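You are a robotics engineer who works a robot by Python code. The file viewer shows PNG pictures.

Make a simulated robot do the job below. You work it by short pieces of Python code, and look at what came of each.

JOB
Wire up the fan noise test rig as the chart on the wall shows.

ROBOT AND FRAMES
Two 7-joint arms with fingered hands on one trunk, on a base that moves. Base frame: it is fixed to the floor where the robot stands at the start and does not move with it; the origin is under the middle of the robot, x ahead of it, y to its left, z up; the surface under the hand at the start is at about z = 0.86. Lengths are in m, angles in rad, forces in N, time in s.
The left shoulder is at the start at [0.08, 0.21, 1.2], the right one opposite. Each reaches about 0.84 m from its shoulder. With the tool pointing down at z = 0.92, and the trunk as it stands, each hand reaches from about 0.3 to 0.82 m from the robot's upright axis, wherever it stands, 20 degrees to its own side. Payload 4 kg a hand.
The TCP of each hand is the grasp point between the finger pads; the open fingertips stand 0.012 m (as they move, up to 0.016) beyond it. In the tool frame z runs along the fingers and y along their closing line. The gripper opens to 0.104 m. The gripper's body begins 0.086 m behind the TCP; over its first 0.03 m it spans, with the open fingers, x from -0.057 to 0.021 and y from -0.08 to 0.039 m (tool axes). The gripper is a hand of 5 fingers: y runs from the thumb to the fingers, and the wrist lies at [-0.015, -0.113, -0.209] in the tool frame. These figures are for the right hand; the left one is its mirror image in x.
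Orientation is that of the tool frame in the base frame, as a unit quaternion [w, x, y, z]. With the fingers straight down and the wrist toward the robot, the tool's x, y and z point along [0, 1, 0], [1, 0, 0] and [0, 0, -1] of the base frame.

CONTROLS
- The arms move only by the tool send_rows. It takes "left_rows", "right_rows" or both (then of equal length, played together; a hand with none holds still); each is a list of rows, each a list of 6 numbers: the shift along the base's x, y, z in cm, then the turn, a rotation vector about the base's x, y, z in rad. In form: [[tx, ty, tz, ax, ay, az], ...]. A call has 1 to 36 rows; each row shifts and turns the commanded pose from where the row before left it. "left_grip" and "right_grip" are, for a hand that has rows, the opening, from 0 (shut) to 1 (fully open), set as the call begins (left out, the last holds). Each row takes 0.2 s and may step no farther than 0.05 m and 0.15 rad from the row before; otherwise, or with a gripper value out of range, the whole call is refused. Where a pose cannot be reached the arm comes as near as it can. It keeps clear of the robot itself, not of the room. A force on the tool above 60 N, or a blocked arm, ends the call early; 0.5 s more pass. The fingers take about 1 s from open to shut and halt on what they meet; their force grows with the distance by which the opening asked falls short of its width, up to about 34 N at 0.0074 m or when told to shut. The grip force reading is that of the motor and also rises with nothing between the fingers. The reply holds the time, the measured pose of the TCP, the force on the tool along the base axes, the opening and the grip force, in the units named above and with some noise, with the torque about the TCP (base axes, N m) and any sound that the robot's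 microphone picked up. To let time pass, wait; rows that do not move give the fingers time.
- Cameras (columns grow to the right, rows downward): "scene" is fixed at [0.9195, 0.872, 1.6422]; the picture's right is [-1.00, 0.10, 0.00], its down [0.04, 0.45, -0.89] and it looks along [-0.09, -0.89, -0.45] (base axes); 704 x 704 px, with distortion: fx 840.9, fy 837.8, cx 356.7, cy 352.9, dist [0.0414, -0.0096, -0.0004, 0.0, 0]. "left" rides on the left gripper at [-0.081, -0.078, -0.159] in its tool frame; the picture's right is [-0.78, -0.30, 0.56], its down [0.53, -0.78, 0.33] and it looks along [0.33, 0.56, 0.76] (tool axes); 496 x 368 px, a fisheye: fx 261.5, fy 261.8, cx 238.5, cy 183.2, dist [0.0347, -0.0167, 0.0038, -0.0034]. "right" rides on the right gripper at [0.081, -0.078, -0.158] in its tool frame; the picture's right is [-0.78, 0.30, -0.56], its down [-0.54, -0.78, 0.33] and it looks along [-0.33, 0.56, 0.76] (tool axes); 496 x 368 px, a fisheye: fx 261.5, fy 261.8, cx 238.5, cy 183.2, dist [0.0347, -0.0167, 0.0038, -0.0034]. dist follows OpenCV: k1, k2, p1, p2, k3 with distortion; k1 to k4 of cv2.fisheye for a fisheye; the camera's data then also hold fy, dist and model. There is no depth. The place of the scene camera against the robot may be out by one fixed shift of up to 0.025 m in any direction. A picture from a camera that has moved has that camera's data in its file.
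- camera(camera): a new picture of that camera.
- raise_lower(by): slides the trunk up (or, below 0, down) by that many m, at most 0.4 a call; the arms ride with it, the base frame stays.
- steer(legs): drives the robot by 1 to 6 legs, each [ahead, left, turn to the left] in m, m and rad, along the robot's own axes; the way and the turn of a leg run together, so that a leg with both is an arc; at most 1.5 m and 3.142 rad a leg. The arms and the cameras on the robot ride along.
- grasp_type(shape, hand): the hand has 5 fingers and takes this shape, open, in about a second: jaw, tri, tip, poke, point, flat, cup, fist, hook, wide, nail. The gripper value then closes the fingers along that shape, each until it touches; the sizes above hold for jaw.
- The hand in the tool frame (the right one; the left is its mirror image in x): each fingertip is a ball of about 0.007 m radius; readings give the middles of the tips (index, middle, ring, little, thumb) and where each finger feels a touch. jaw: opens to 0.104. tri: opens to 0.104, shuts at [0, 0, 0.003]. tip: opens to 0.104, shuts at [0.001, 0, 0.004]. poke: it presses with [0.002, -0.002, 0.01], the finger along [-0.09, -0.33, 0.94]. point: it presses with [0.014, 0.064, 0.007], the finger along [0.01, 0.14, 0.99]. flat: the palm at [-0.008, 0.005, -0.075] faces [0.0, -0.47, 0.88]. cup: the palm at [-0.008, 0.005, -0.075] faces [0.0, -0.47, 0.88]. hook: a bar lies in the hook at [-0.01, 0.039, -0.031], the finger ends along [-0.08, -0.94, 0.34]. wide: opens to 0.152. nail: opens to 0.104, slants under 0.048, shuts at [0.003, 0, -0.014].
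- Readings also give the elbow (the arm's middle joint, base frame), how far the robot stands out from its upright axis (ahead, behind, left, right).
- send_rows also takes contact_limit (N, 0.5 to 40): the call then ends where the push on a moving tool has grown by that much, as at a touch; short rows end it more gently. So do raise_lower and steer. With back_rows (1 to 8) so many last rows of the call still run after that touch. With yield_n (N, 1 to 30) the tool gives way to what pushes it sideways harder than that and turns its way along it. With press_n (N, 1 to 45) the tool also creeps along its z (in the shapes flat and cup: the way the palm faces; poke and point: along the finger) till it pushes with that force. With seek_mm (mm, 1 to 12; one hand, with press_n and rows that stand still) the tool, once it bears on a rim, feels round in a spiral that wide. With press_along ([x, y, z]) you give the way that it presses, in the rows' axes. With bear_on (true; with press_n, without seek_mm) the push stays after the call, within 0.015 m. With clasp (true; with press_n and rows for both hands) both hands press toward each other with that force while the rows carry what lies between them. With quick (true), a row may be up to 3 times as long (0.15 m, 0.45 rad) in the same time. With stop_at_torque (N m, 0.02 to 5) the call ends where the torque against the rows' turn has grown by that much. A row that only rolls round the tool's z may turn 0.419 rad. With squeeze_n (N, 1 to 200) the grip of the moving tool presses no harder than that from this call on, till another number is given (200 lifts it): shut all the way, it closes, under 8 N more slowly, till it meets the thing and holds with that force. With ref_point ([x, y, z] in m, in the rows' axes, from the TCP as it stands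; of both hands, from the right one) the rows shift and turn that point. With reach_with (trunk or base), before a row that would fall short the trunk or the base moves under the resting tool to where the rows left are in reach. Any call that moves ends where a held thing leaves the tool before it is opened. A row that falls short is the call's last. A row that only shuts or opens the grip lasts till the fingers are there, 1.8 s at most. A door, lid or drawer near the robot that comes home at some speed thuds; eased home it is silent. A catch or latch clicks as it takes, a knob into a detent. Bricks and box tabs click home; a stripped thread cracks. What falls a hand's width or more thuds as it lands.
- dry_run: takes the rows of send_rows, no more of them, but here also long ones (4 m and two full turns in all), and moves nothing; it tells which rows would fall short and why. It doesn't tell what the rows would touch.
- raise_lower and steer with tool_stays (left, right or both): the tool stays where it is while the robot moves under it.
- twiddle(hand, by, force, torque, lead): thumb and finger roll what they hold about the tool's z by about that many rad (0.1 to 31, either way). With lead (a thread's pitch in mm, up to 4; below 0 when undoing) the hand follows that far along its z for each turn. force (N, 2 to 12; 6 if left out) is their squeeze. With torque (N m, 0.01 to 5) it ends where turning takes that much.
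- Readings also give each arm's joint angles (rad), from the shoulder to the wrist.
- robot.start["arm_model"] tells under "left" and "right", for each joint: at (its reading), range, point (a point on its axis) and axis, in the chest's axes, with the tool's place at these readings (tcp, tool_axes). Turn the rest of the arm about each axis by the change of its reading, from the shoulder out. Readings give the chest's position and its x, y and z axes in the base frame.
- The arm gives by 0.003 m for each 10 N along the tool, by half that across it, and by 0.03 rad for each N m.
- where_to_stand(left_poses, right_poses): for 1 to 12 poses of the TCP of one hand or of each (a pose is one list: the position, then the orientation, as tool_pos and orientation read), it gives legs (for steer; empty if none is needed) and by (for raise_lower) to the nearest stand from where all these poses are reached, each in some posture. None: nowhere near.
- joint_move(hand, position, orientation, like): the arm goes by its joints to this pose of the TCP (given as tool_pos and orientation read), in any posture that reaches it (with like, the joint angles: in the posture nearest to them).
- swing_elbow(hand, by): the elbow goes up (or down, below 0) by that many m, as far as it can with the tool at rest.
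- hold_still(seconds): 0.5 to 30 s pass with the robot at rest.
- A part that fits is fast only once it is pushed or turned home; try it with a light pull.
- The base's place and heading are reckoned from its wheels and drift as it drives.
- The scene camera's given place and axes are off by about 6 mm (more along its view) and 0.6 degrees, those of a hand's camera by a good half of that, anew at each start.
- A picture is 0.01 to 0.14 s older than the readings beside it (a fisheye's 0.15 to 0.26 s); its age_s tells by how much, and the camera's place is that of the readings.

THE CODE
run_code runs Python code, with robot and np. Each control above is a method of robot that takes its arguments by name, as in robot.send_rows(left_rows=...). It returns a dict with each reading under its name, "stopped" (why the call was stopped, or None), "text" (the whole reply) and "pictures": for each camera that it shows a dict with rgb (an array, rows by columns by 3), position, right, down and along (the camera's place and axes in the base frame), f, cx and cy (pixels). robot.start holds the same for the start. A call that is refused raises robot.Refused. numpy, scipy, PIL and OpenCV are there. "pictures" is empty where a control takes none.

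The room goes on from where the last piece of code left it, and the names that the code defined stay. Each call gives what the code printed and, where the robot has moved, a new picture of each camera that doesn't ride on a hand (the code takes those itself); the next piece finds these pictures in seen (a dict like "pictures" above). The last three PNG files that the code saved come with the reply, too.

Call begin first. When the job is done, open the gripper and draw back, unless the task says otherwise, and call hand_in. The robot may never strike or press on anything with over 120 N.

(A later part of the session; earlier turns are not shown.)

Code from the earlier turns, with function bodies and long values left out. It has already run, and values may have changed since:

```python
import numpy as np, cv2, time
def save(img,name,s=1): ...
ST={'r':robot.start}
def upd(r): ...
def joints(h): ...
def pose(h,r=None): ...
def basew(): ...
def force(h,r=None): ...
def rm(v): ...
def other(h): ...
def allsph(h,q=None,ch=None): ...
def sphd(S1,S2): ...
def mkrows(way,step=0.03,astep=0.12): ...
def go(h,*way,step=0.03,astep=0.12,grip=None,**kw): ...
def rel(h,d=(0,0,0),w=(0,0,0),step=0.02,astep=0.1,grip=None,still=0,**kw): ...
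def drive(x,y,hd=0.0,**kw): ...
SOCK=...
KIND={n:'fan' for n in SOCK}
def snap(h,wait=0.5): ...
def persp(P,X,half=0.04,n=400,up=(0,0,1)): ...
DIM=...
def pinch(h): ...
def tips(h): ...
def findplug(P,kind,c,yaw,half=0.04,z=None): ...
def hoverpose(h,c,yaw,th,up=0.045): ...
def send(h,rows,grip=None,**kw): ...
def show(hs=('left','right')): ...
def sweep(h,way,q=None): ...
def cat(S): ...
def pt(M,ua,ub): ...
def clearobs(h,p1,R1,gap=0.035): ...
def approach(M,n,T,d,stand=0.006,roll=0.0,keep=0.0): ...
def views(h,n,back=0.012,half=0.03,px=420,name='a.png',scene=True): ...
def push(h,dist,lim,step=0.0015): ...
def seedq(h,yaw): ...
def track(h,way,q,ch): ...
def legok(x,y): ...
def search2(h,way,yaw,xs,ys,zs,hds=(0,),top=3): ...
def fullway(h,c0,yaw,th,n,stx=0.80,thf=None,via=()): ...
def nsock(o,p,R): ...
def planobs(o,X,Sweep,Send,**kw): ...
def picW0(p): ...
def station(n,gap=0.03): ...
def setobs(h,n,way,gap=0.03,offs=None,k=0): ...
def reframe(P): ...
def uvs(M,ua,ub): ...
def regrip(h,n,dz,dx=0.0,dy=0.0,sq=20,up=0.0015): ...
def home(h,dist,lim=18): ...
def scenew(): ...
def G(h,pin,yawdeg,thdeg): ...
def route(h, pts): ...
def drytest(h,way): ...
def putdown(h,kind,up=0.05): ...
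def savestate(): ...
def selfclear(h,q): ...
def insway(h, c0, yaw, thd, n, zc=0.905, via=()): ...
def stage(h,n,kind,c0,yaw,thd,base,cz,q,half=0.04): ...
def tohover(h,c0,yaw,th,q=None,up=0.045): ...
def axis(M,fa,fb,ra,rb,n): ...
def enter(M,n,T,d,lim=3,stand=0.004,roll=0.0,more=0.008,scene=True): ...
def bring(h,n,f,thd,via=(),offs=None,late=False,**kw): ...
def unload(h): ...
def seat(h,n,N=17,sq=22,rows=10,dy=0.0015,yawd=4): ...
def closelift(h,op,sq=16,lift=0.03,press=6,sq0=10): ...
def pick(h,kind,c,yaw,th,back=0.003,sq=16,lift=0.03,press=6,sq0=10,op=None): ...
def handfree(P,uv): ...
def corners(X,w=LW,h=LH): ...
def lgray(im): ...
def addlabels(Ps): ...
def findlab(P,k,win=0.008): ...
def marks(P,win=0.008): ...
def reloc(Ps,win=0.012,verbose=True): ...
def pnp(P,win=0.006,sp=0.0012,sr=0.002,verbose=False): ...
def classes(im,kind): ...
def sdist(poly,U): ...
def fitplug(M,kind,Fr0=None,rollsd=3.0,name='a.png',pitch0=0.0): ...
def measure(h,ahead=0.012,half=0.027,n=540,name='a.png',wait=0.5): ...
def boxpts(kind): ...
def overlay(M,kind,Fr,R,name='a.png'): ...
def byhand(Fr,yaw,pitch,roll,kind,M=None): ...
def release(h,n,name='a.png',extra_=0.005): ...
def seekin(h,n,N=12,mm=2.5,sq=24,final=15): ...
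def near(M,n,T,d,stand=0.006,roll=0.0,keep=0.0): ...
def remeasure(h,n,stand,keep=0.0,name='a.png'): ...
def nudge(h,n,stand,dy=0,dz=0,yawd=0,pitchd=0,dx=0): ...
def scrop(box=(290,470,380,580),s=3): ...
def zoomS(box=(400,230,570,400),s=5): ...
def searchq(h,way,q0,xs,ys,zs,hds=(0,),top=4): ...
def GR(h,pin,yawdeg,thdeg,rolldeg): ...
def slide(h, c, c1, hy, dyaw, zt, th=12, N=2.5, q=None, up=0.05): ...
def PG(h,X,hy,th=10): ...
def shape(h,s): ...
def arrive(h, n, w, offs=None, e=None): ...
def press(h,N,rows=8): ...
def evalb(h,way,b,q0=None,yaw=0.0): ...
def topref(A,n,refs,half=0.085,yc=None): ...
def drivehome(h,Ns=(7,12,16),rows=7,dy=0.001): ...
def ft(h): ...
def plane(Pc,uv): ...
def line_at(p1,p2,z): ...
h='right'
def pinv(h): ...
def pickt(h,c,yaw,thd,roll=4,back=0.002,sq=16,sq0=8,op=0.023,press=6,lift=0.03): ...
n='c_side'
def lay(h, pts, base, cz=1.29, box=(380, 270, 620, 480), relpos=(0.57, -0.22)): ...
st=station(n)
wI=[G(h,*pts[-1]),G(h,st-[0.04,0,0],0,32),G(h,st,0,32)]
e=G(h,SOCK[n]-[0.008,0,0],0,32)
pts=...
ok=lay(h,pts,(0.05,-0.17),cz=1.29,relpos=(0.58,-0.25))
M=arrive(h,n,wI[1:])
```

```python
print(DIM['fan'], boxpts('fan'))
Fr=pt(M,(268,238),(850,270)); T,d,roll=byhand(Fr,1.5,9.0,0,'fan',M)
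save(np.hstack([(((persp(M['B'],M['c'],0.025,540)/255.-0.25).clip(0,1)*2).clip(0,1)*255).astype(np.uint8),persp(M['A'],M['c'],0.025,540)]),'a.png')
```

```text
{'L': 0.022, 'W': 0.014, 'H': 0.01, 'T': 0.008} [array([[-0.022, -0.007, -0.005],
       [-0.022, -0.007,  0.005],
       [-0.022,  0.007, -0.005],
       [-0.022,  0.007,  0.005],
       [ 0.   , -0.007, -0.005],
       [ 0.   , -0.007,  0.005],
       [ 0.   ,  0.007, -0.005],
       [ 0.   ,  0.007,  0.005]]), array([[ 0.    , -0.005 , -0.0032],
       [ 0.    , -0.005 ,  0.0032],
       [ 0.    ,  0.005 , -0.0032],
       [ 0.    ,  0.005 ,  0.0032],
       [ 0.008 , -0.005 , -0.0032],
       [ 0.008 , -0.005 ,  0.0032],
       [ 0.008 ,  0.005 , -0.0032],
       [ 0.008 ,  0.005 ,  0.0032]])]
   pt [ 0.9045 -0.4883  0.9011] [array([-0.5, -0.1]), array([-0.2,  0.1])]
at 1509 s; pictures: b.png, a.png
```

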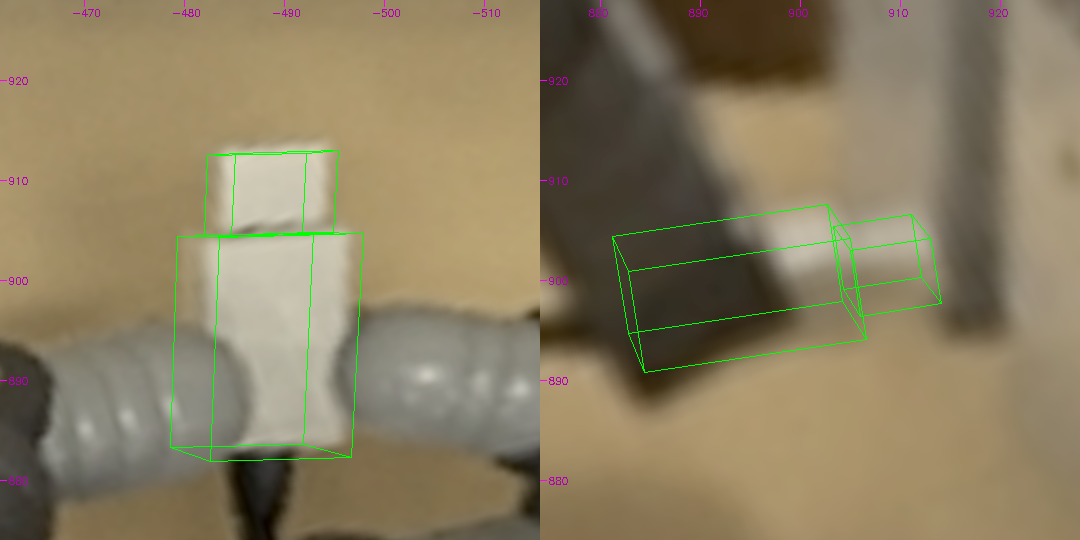

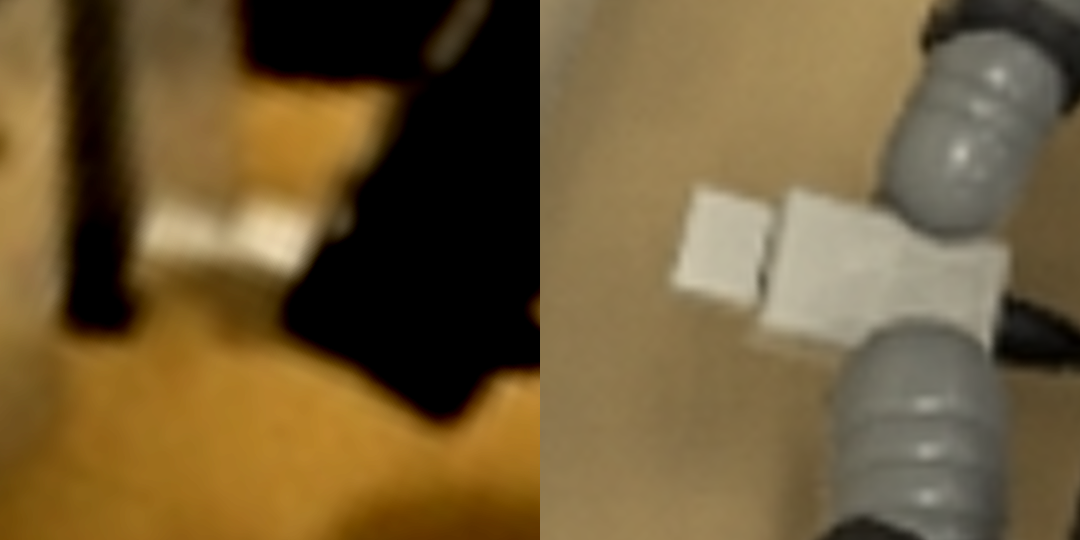

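```python
def repick(h,kind,at,thd=33,back=0.003,sq=20,pre=None):
    go(h,G(h,[at[0],at[1],0.893],0,thd-4 if pre is None else pre),step=0.015); putdown(h,kind,up=0.02); c=np.array(at[:2])+[0.003,0]
    go(h,hoverpose(h,c,0.0,np.radians(thd)),step=0.02); A=snap(h); f,im=findplug(A,kind,c,0.0,half=0.03); save(im,'c.png')
    return f
f=repick(h,'fan',[0.835,-0.49])
```

```text
[stopped in row 2 (right hand): contact]
   plug fan [ 0.8395 -0.4902] yaw 31.0 len 30.3 wid 15.0
at 1516 s; pictures: scene, c.png
```

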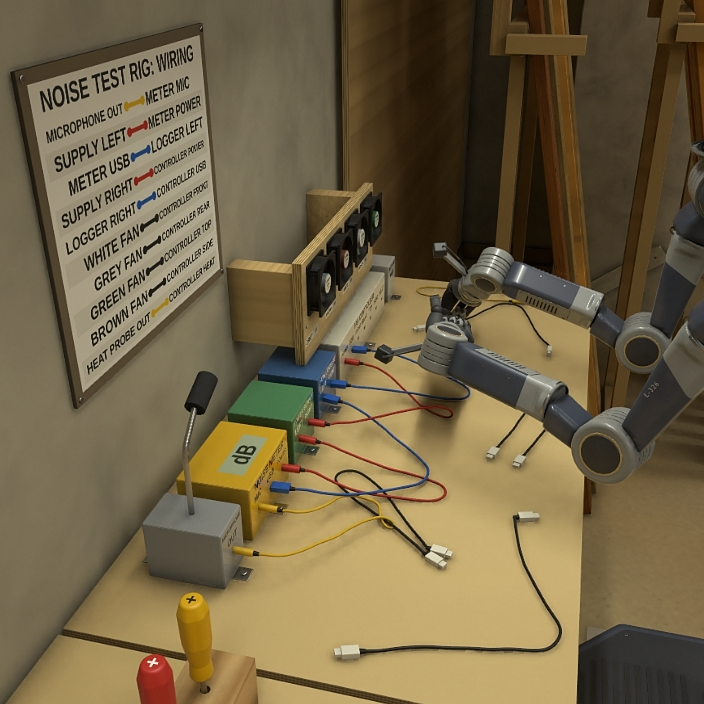

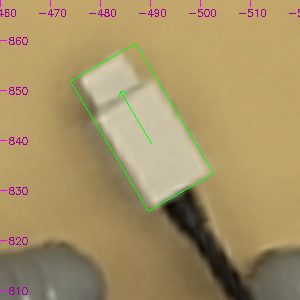

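```python
def regain(h,n,f,thd=33,back=0.003,sq=20,zup=None):
    kind=KIND[n]; st=station(n); yd=np.degrees(f[1])
    w=route(h,[([f[0][0],f[0][1],0.868],yd,thd),([f[0][0],f[0][1],0.897],yd,thd),(st-[0.025,0,0],0,thd),(st,0,thd)])
    print('   gap to other hand %.3f'%sphd(cat(sweep(h,[pose(h)]+w)),allsph(other(h))))
    if not drytest(h,w): return None
    if not pick(h,kind,f[0],f[1],np.radians(thd),sq=sq,back=back): return None
    go(h,*w[2:],step=0.015); return measure(h,wait=0.8)
M=regain(h,n,f)
```

```text
gap to other hand 0.051
   [stopped in row 7 (right hand): contact]
   touch [(-0.3, 12.1, -9.1), None, (-34.2, 23.5, -28.9), None, (0.6, -12.9, -10.6)] op 0.0116 gf 7.8 F [-0.3 -0.   5.3] pinch [ 0.8384 -0.4919  0.8692] 
   touch [(0.9, 6.3, -10.1), None, None, None, (1.1, -7.9, -11.6)] op 0.0087 gf 8.5 F [ 0.3 -1.  -1.4] pinch [ 0.8381 -0.4922  0.8941] 
   touch [(0.9, 5.9, -10.4), None, None, None, (1.2, -7.6, -12.1)] op 0.0083 gf 9.0 F [-0.4 -0.1  0.1] pinch [ 0.8884 -0.487   0.9045] 
   marks seen 7 15 c [ 0.9004 -0.487   0.9015]
at 1527 s; pictures: scene, a.png
```

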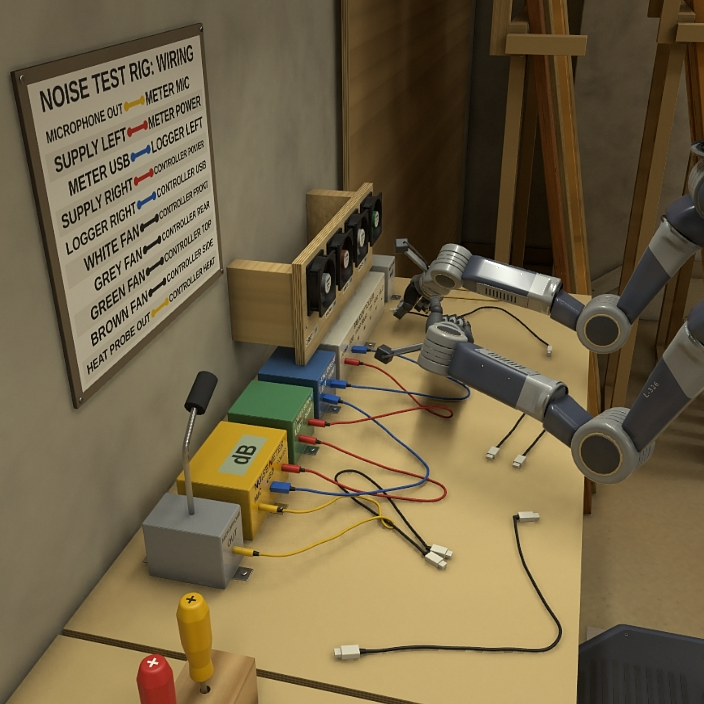

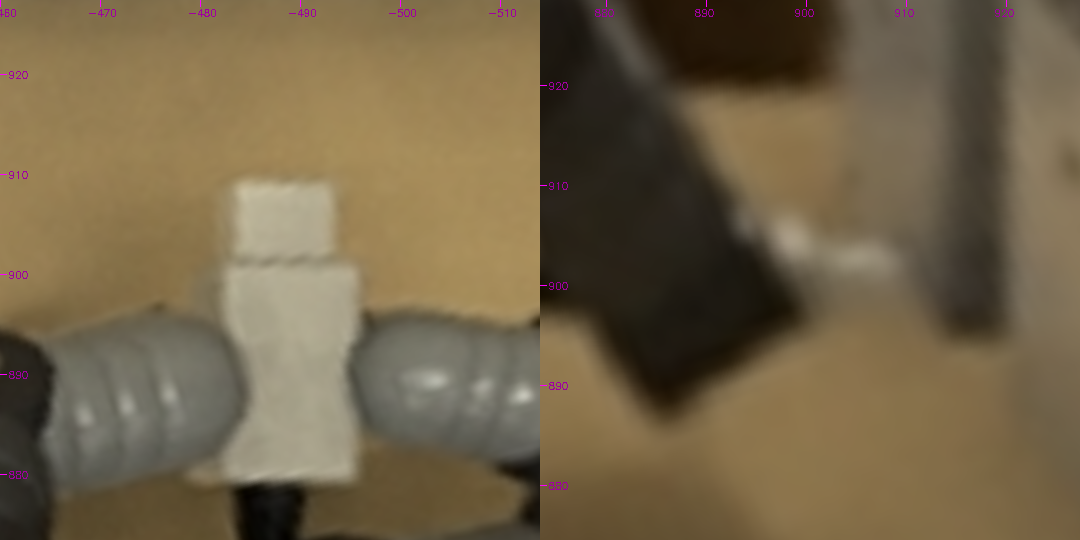

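```python
DIM['fan']['H']=0.009
Fr=pt(M,(274,264),(817,290)); T,d,roll=byhand(Fr,-0.5,0.0,0,'fan',M); M2=near(M,n,T,d,stand=0.005)
```

```text
pt [ 0.9014 -0.4885  0.8991] [array([0., 0.]), array([ 0., -0.])]
   pitch -0.0 yaw -0.5 new tilt 33.5 clear 0.013
   observer aside 0.00 gap 0.047
   arrival error [ 0.1 -2.1 -0.8]
   touch [(0.5, 6.2, -10.0), None, None, None, (0.9, -7.9, -11.9)] op 0.0083 gf 8.9 F [-0.2  0.  -0.2] pinch [ 0.9139 -0.4892  0.9049] 
   marks 4 15
at 1529 s; pictures: scene, b.png, a.png
```

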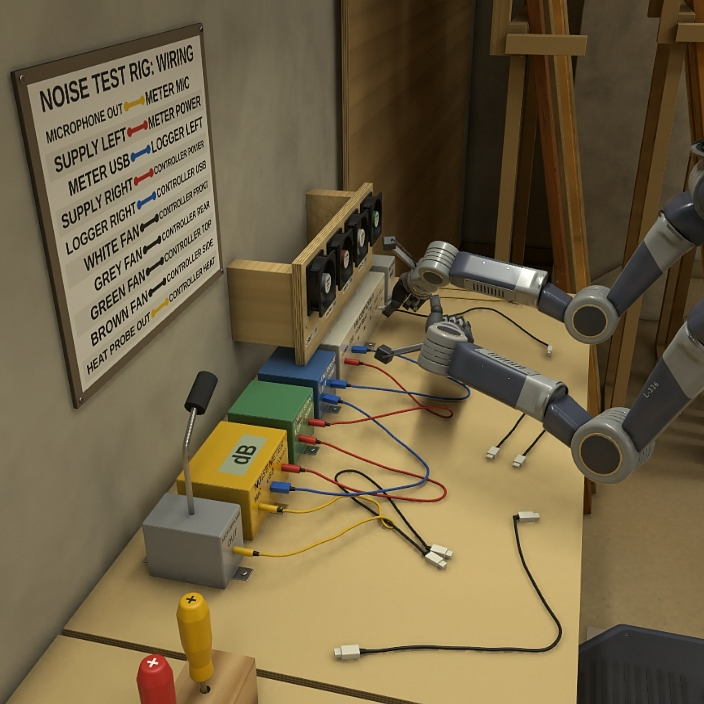

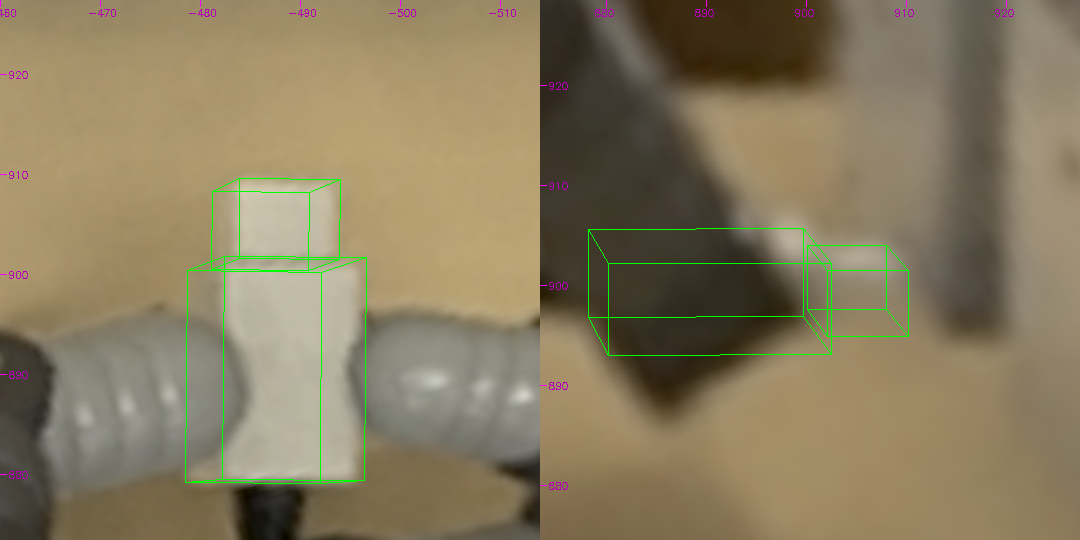

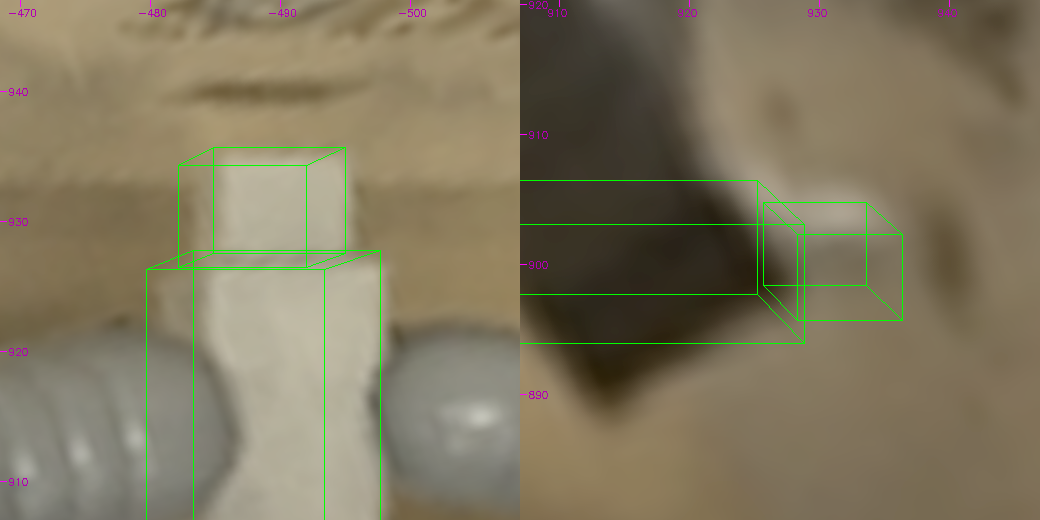

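```python
rel(h,[0.002,0.0007,0.0],still=2); M2=remeasure(h,n,0.004,name='b.png'); m,r=push(h,0.011,2.5,step=0.0008); M3=remeasure(h,n,0.0035-m)
```

```text
touch [(1.2, 5.7, -10.4), None, None, None, (1.3, -8.4, -12.5)] op 0.0083 gf 8.6 F [ 0.2  0.1 -0.1] pinch [ 0.916  -0.489   0.9039] 
   marks 4 15
   [stopped in row 8 (right hand): contact]
   moved [4.  0.4 0.3]
   touch [(0.9, 6.1, -9.5), None, None, None, (0.4, -8.1, -11.9)] op 0.0082 gf 11.5 F [-1.7 -0.6 -0.6] pinch [ 0.92   -0.4887  0.9042] 
   touch [(1.0, 6.2, -10.5), None, None, None, (1.3, -7.9, -11.9)] op 0.0084 gf 8.9 F [-0.8 -0.3 -0.3] pinch [ 0.9201 -0.4883  0.9042] 
   marks 4 15
at 1532 s; pictures: scene, b.png, a.png
```

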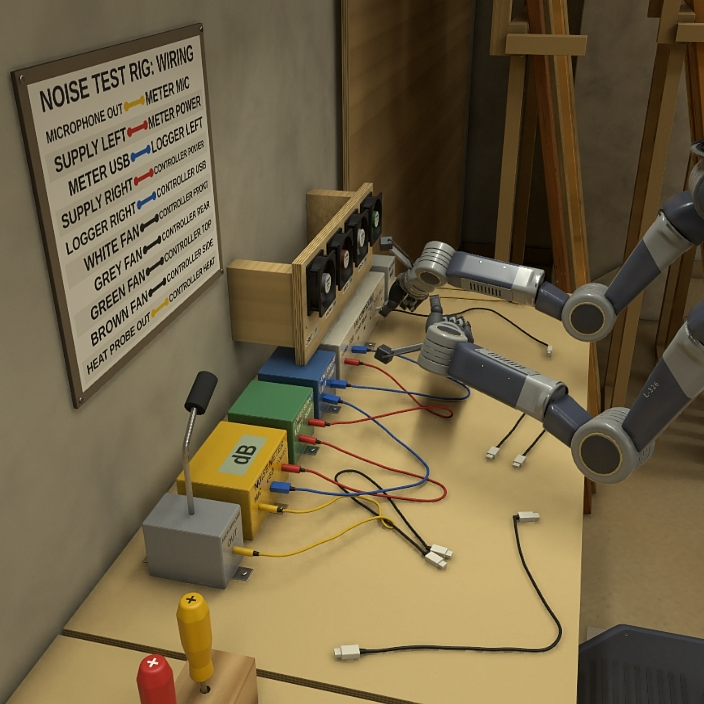

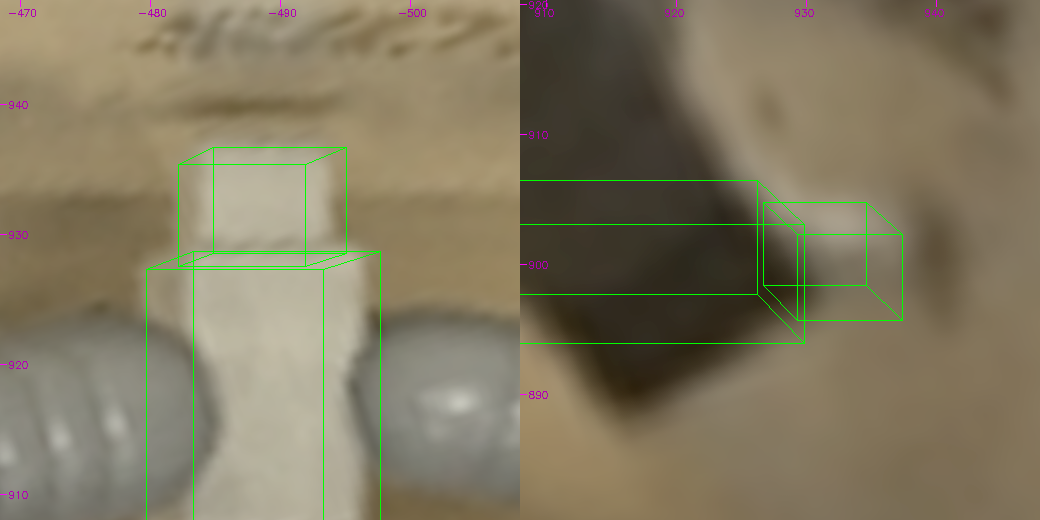

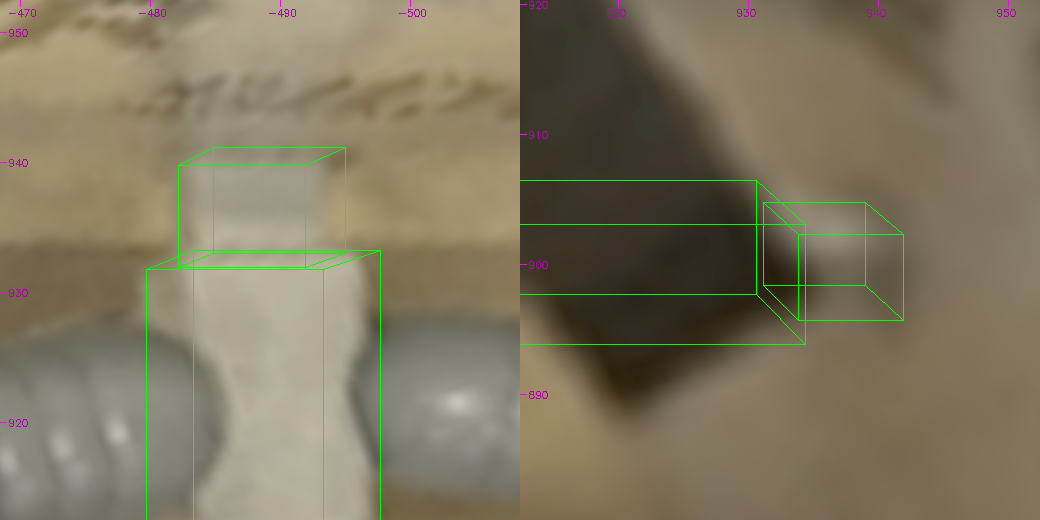

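```python
rel(h,[-0.003,0,0],still=1); rel(h,[0,-0.0011,0.0007],still=3); M2=remeasure(h,n,0.003)
```

```text
touch [(1.7, 6.3, -10.7), None, None, None, (1.5, -8.3, -12.0)] op 0.0084 gf 8.8 F [-0.   0.1 -0.4] pinch [ 0.9171 -0.4887  0.9056] 
   marks 4 15
at 1534 s; pictures: scene, a.png
```

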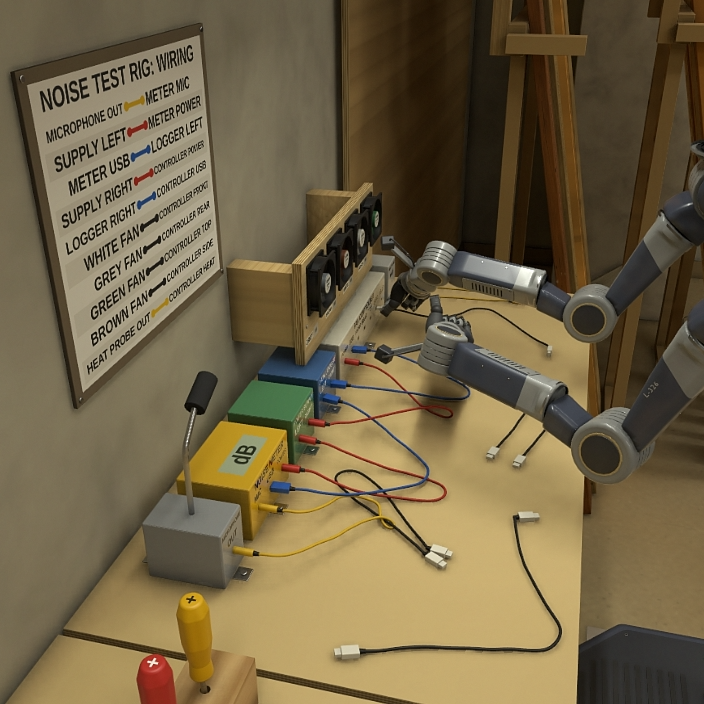

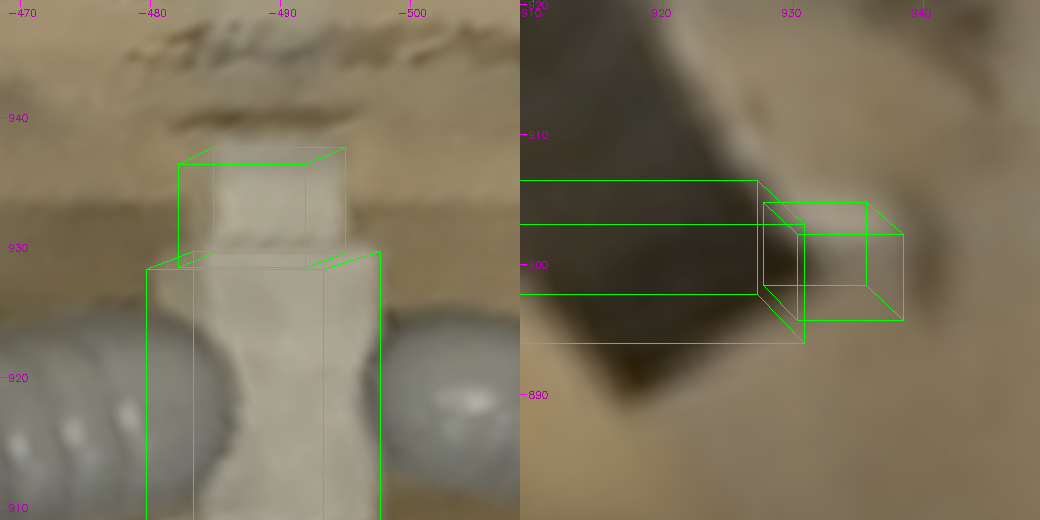

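```python
m,r=push(h,0.010,2.5,step=0.0008); M3=remeasure(h,n,0.0025-m)
```

```text
[stopped in row 8 (right hand): contact]
   moved [3.5 0.1 1.1]
   touch [(0.9, 6.3, -10.7), None, None, None, (1.4, -7.7, -9.6)] op 0.008 gf 14.0 F [-0.1  0.5 -1.5] pinch [ 0.9206 -0.4886  0.9067] 
   touch [(2.1, 6.1, -10.2), None, None, None, (0.2, -8.1, -12.2)] op 0.0072 gf 9.2 F [ 0.1 -0.5 -0.3] pinch [ 0.9198 -0.4899  0.9049] 
   marks 4 15
at 1537 s; pictures: scene, a.png
```

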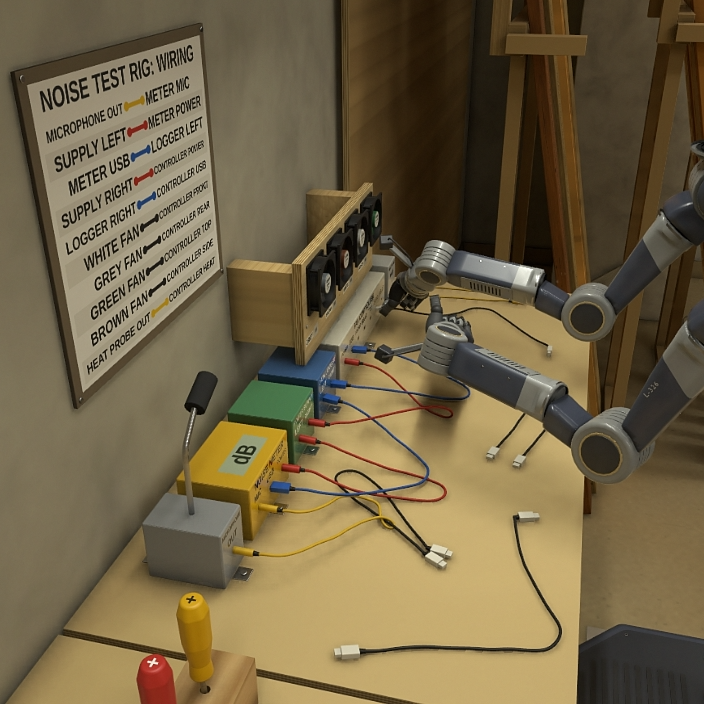

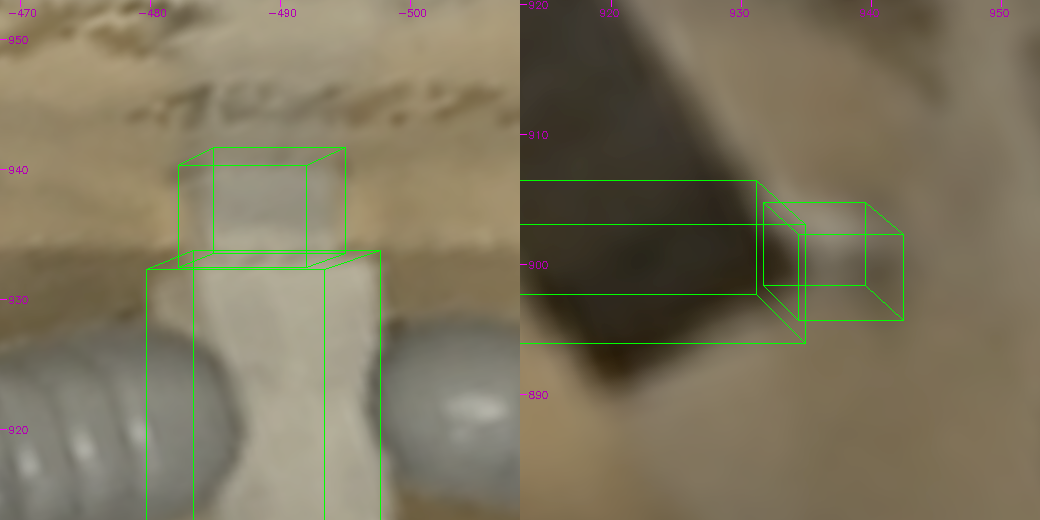

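```python
rel(h,[0,0.0012,-0.0005],still=1); press(h,4.5,6); M3=remeasure(h,n,-0.002)
```

```text
N 4.5 moved [1.  0.5 0.7]
   touch [(-0.3, 6.3, -9.4), None, None, None, (0.2, -8.5, -10.8)] op 0.007 gf 19.9 F [-3.1 -1.2  0.5] pinch [ 0.9216 -0.488   0.9045] 
   touch [(0.4, 6.2, -8.2), None, None, None, (0.1, -7.5, -10.7)] op 0.007 gf 20.0 F [-4.1 -1.1  0.4] pinch [ 0.9217 -0.488   0.9044] 
   marks 4 14
at 1540 s; pictures: scene, a.png
```

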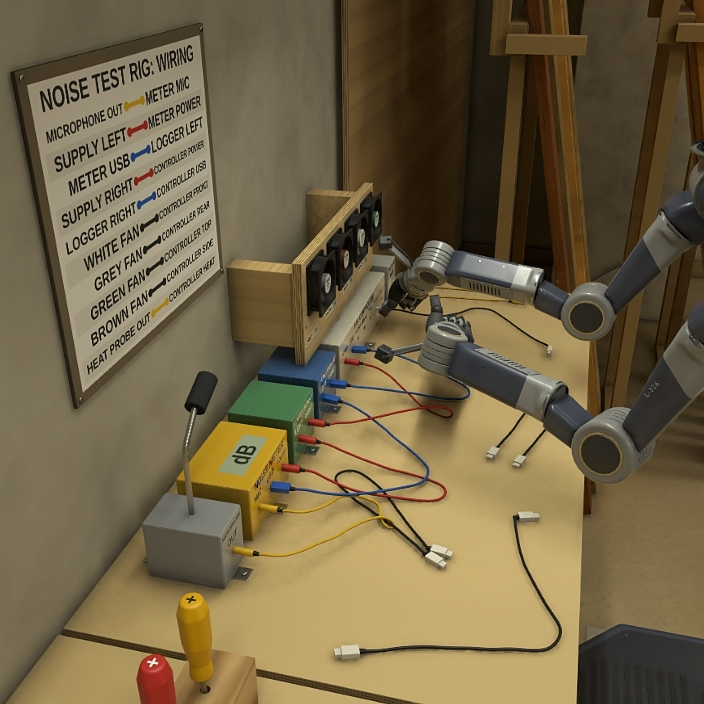

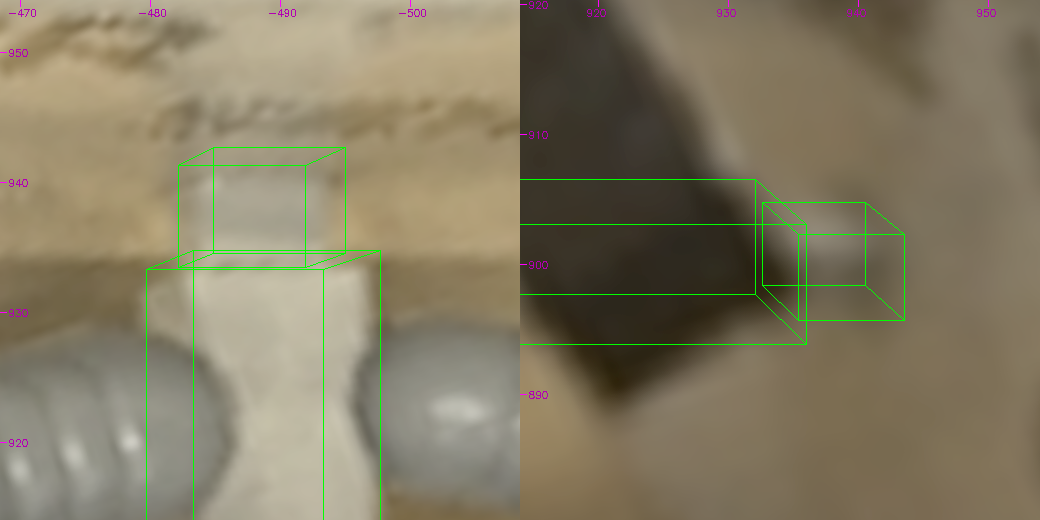

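```python
press(h,8,7); M3=remeasure(h,n,-0.003)
```

```text
N 8 moved [ 0.1 -0.2  0.3]
   touch [(-0.2, 5.9, -9.3), None, None, None, (-0.2, -7.9, -11.1)] op 0.0071 gf 19.9 F [-6.6 -1.4  0.3] pinch [ 0.9218 -0.4883  0.9047] 
   touch [(0.1, 5.3, -9.4), None, None, None, (-0.2, -8.5, -10.6)] op 0.0071 gf 20.3 F [-7.8 -2.2  0.5] pinch [ 0.9218 -0.4883  0.9047] 
   marks 4 14
at 1542 s; pictures: scene, a.png
```

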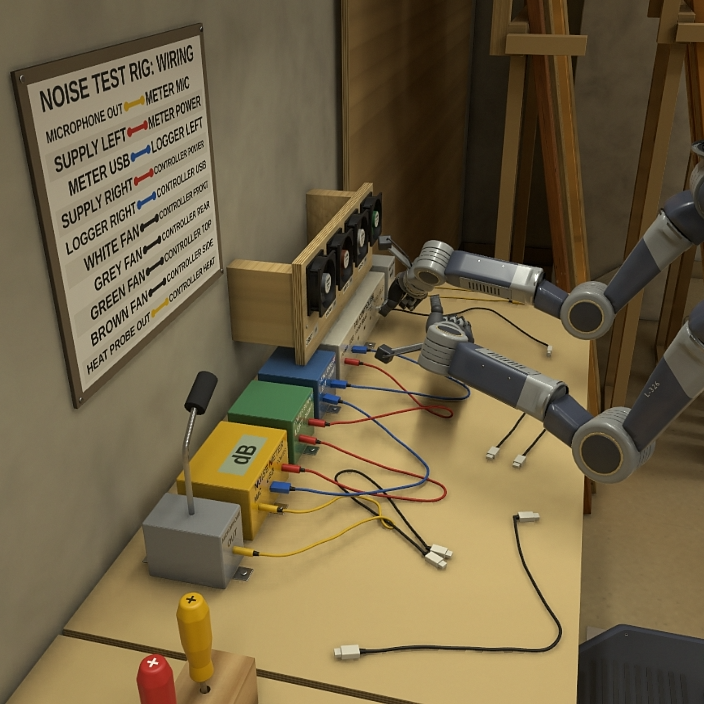

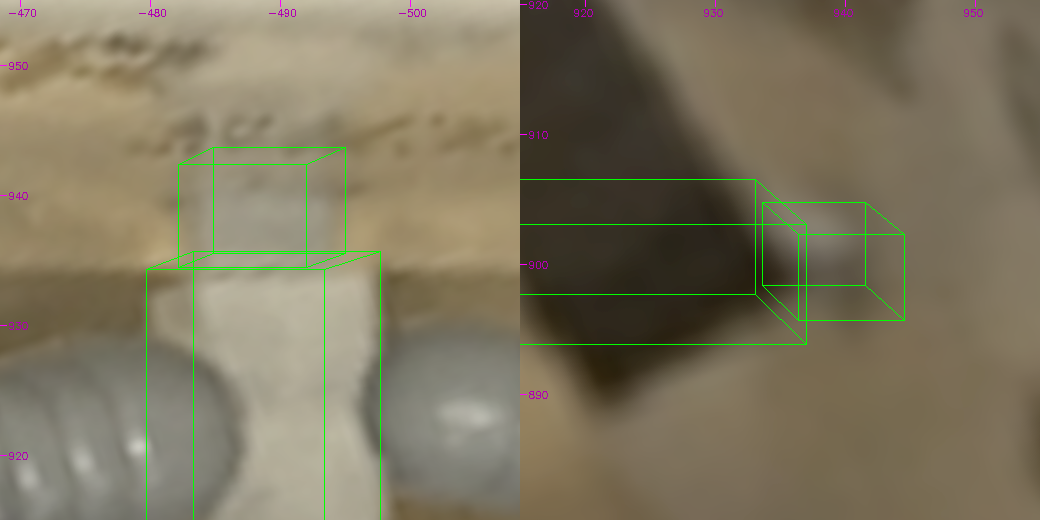

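```python
def rock(h,d,N,w=(0,0,0),rows=4):
    p0=pinch(h); rws=mkrows([(np.zeros(3),np.eye(3)),(np.array(d,float),rm(np.array(w,float)))],0.002,0.04)+[[0.]*6]*rows
    r=send(h,rws,press_n=N,press_along=[1,0,0]); print('   rock',d,'moved',((pinch(h)-p0)*1000).round(1)); tips(h); return 'snap' in str(r.get('heard',''))
for dd in ([0,0,-0.0012],[0,0.001,0]):
    if rock(h,dd,9): break
M3=remeasure(h,n,-0.003)
```

```text
rock [0, 0, -0.0012] moved [ 1.1 -0.2 -0. ]
   touch [(0.1, 5.6, -8.6), None, None, None, (0.4, -7.6, -10.7)] op 0.0071 gf 19.7 F [-8.4 -2.1  1.4] pinch [ 0.9229 -0.4885  0.9047] 
   rock [0, 0.001, 0] moved [ 0.1  0.1 -0.2]
   touch [(0.8, 6.2, -8.6), None, None, None, (0.4, -8.3, -11.1)] op 0.0068 gf 20.2 F [-8.9 -3.6  1.3] pinch [ 0.923  -0.4883  0.9045] 
   touch [(-0.1, 5.8, -8.8), None, None, None, (0.4, -7.8, -10.4)] op 0.0068 gf 19.9 F [-9.4 -3.9  1.6] pinch [ 0.923  -0.4883  0.9045] 
   marks 4 14
at 1545 s; pictures: scene, a.png
```

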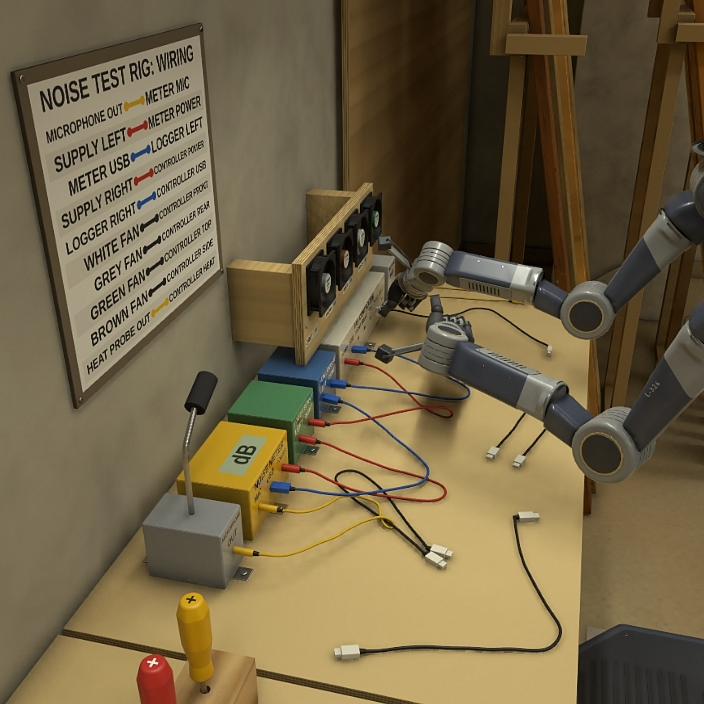

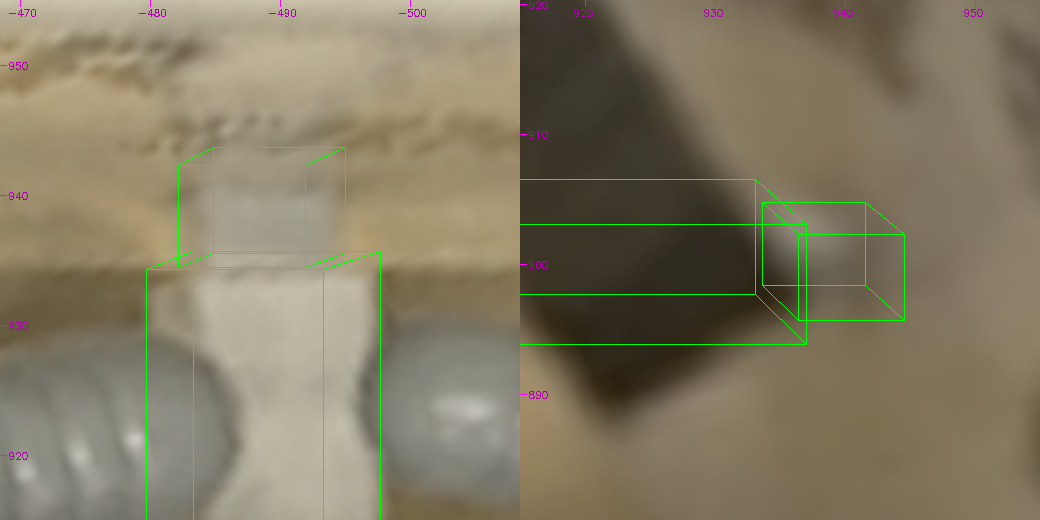

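```python
rock(h,[0,-0.0018,0.0006],9); press(h,13,7); M3=remeasure(h,n,-0.003)
save(np.hstack([persp(M3['A'],SOCK[n]-[0.008,0,0],0.02,520),persp(M3['B'],SOCK[n]-[0.008,0,0],0.02,520)]),'b.png')
```

```text
rock [0, -0.0018, 0.0006] moved [ 0.4 -0.4  0.2]
   touch [(0.6, 5.8, -9.6), None, None, None, (-0.4, -8.0, -10.9)] op 0.0073 gf 20.8 F [-8.2 -1.2  0.7] pinch [ 0.9234 -0.4887  0.9047] 
   N 13 moved [ 1.2 -1.6 -0.6]
   touch [(-0.3, 5.6, -9.3), None, None, None, (-0.3, -7.4, -12.3)] op 0.0075 gf 20.2 F [-10.7  -0.5   0.5] pinch [ 0.9245 -0.4904  0.9041] 
   touch [(0.5, 5.6, -8.8), None, None, None, (-0.4, -8.0, -11.3)] op 0.0076 gf 20.4 F [-12.5  -0.6   1.3] pinch [ 0.9246 -0.4905  0.904 ] 
   marks 4 14
at 1548 s; pictures: scene, a.png, b.png
```

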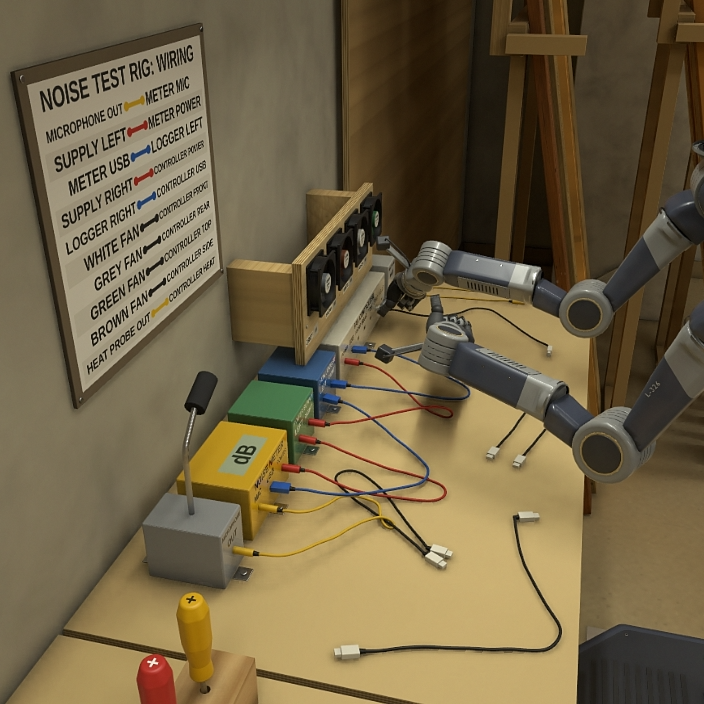

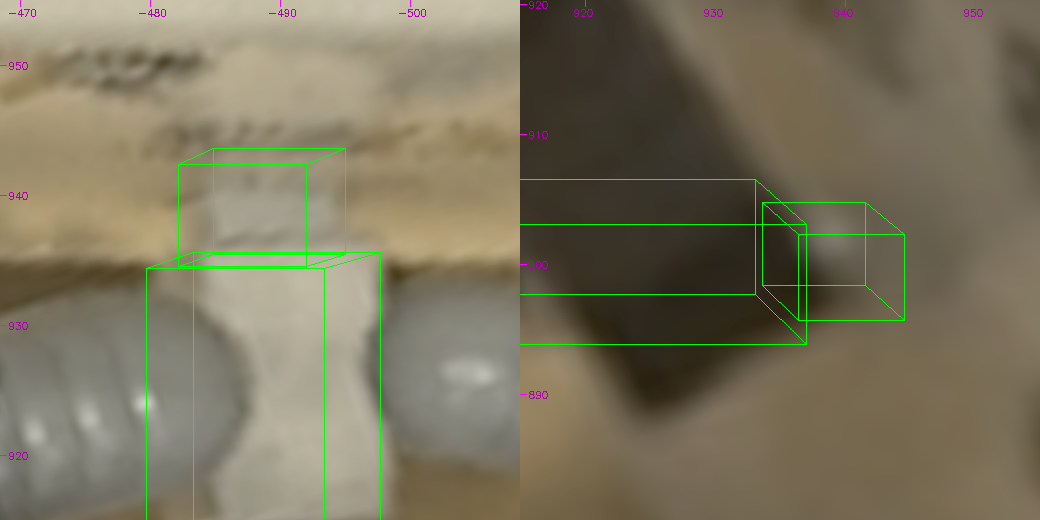

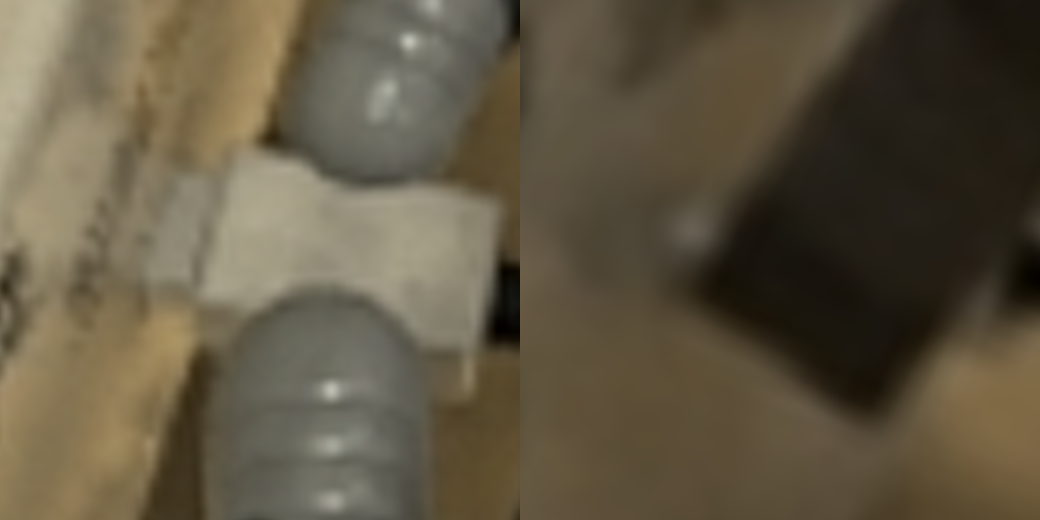

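```python
def straight(h,Ns,rows=6):
    # press in, taking off side forces between the pushes
    for N in Ns:
        if press(h,N,rows): return True
        F=force(h); d=np.array([0,F[1] if abs(F[1])>1.0 else 0,F[2] if abs(F[2])>1.2 else 0])*0.0005
        if np.linalg.norm(d)>0 and rock(h,np.clip(d,-0.0015,0.0015).round(4).tolist(),N,rows=2): return True
    return False
sn=straight(h,(16,18)); print(sn); M3=remeasure(h,n,-0.008)
```

```text
[heard: snap]
   N 16 moved [5.7 1.  0.5]
   touch [(0.2, 5.7, -9.3), None, None, None, (-0.5, -8.7, -11.0)] op 0.0073 gf 20.0 F [-12.9  -0.7   1.1] pinch [ 0.9302 -0.4895  0.9045] HEARD snap
True
   touch [(-0.4, 6.7, -9.1), None, None, None, (0.9, -8.1, -11.0)] op 0.0073 gf 19.6 F [-12.3  -0.4   1. ] pinch [ 0.9302 -0.4894  0.9045] 
   marks 3 13
at 1550 s; pictures: scene, a.png
```

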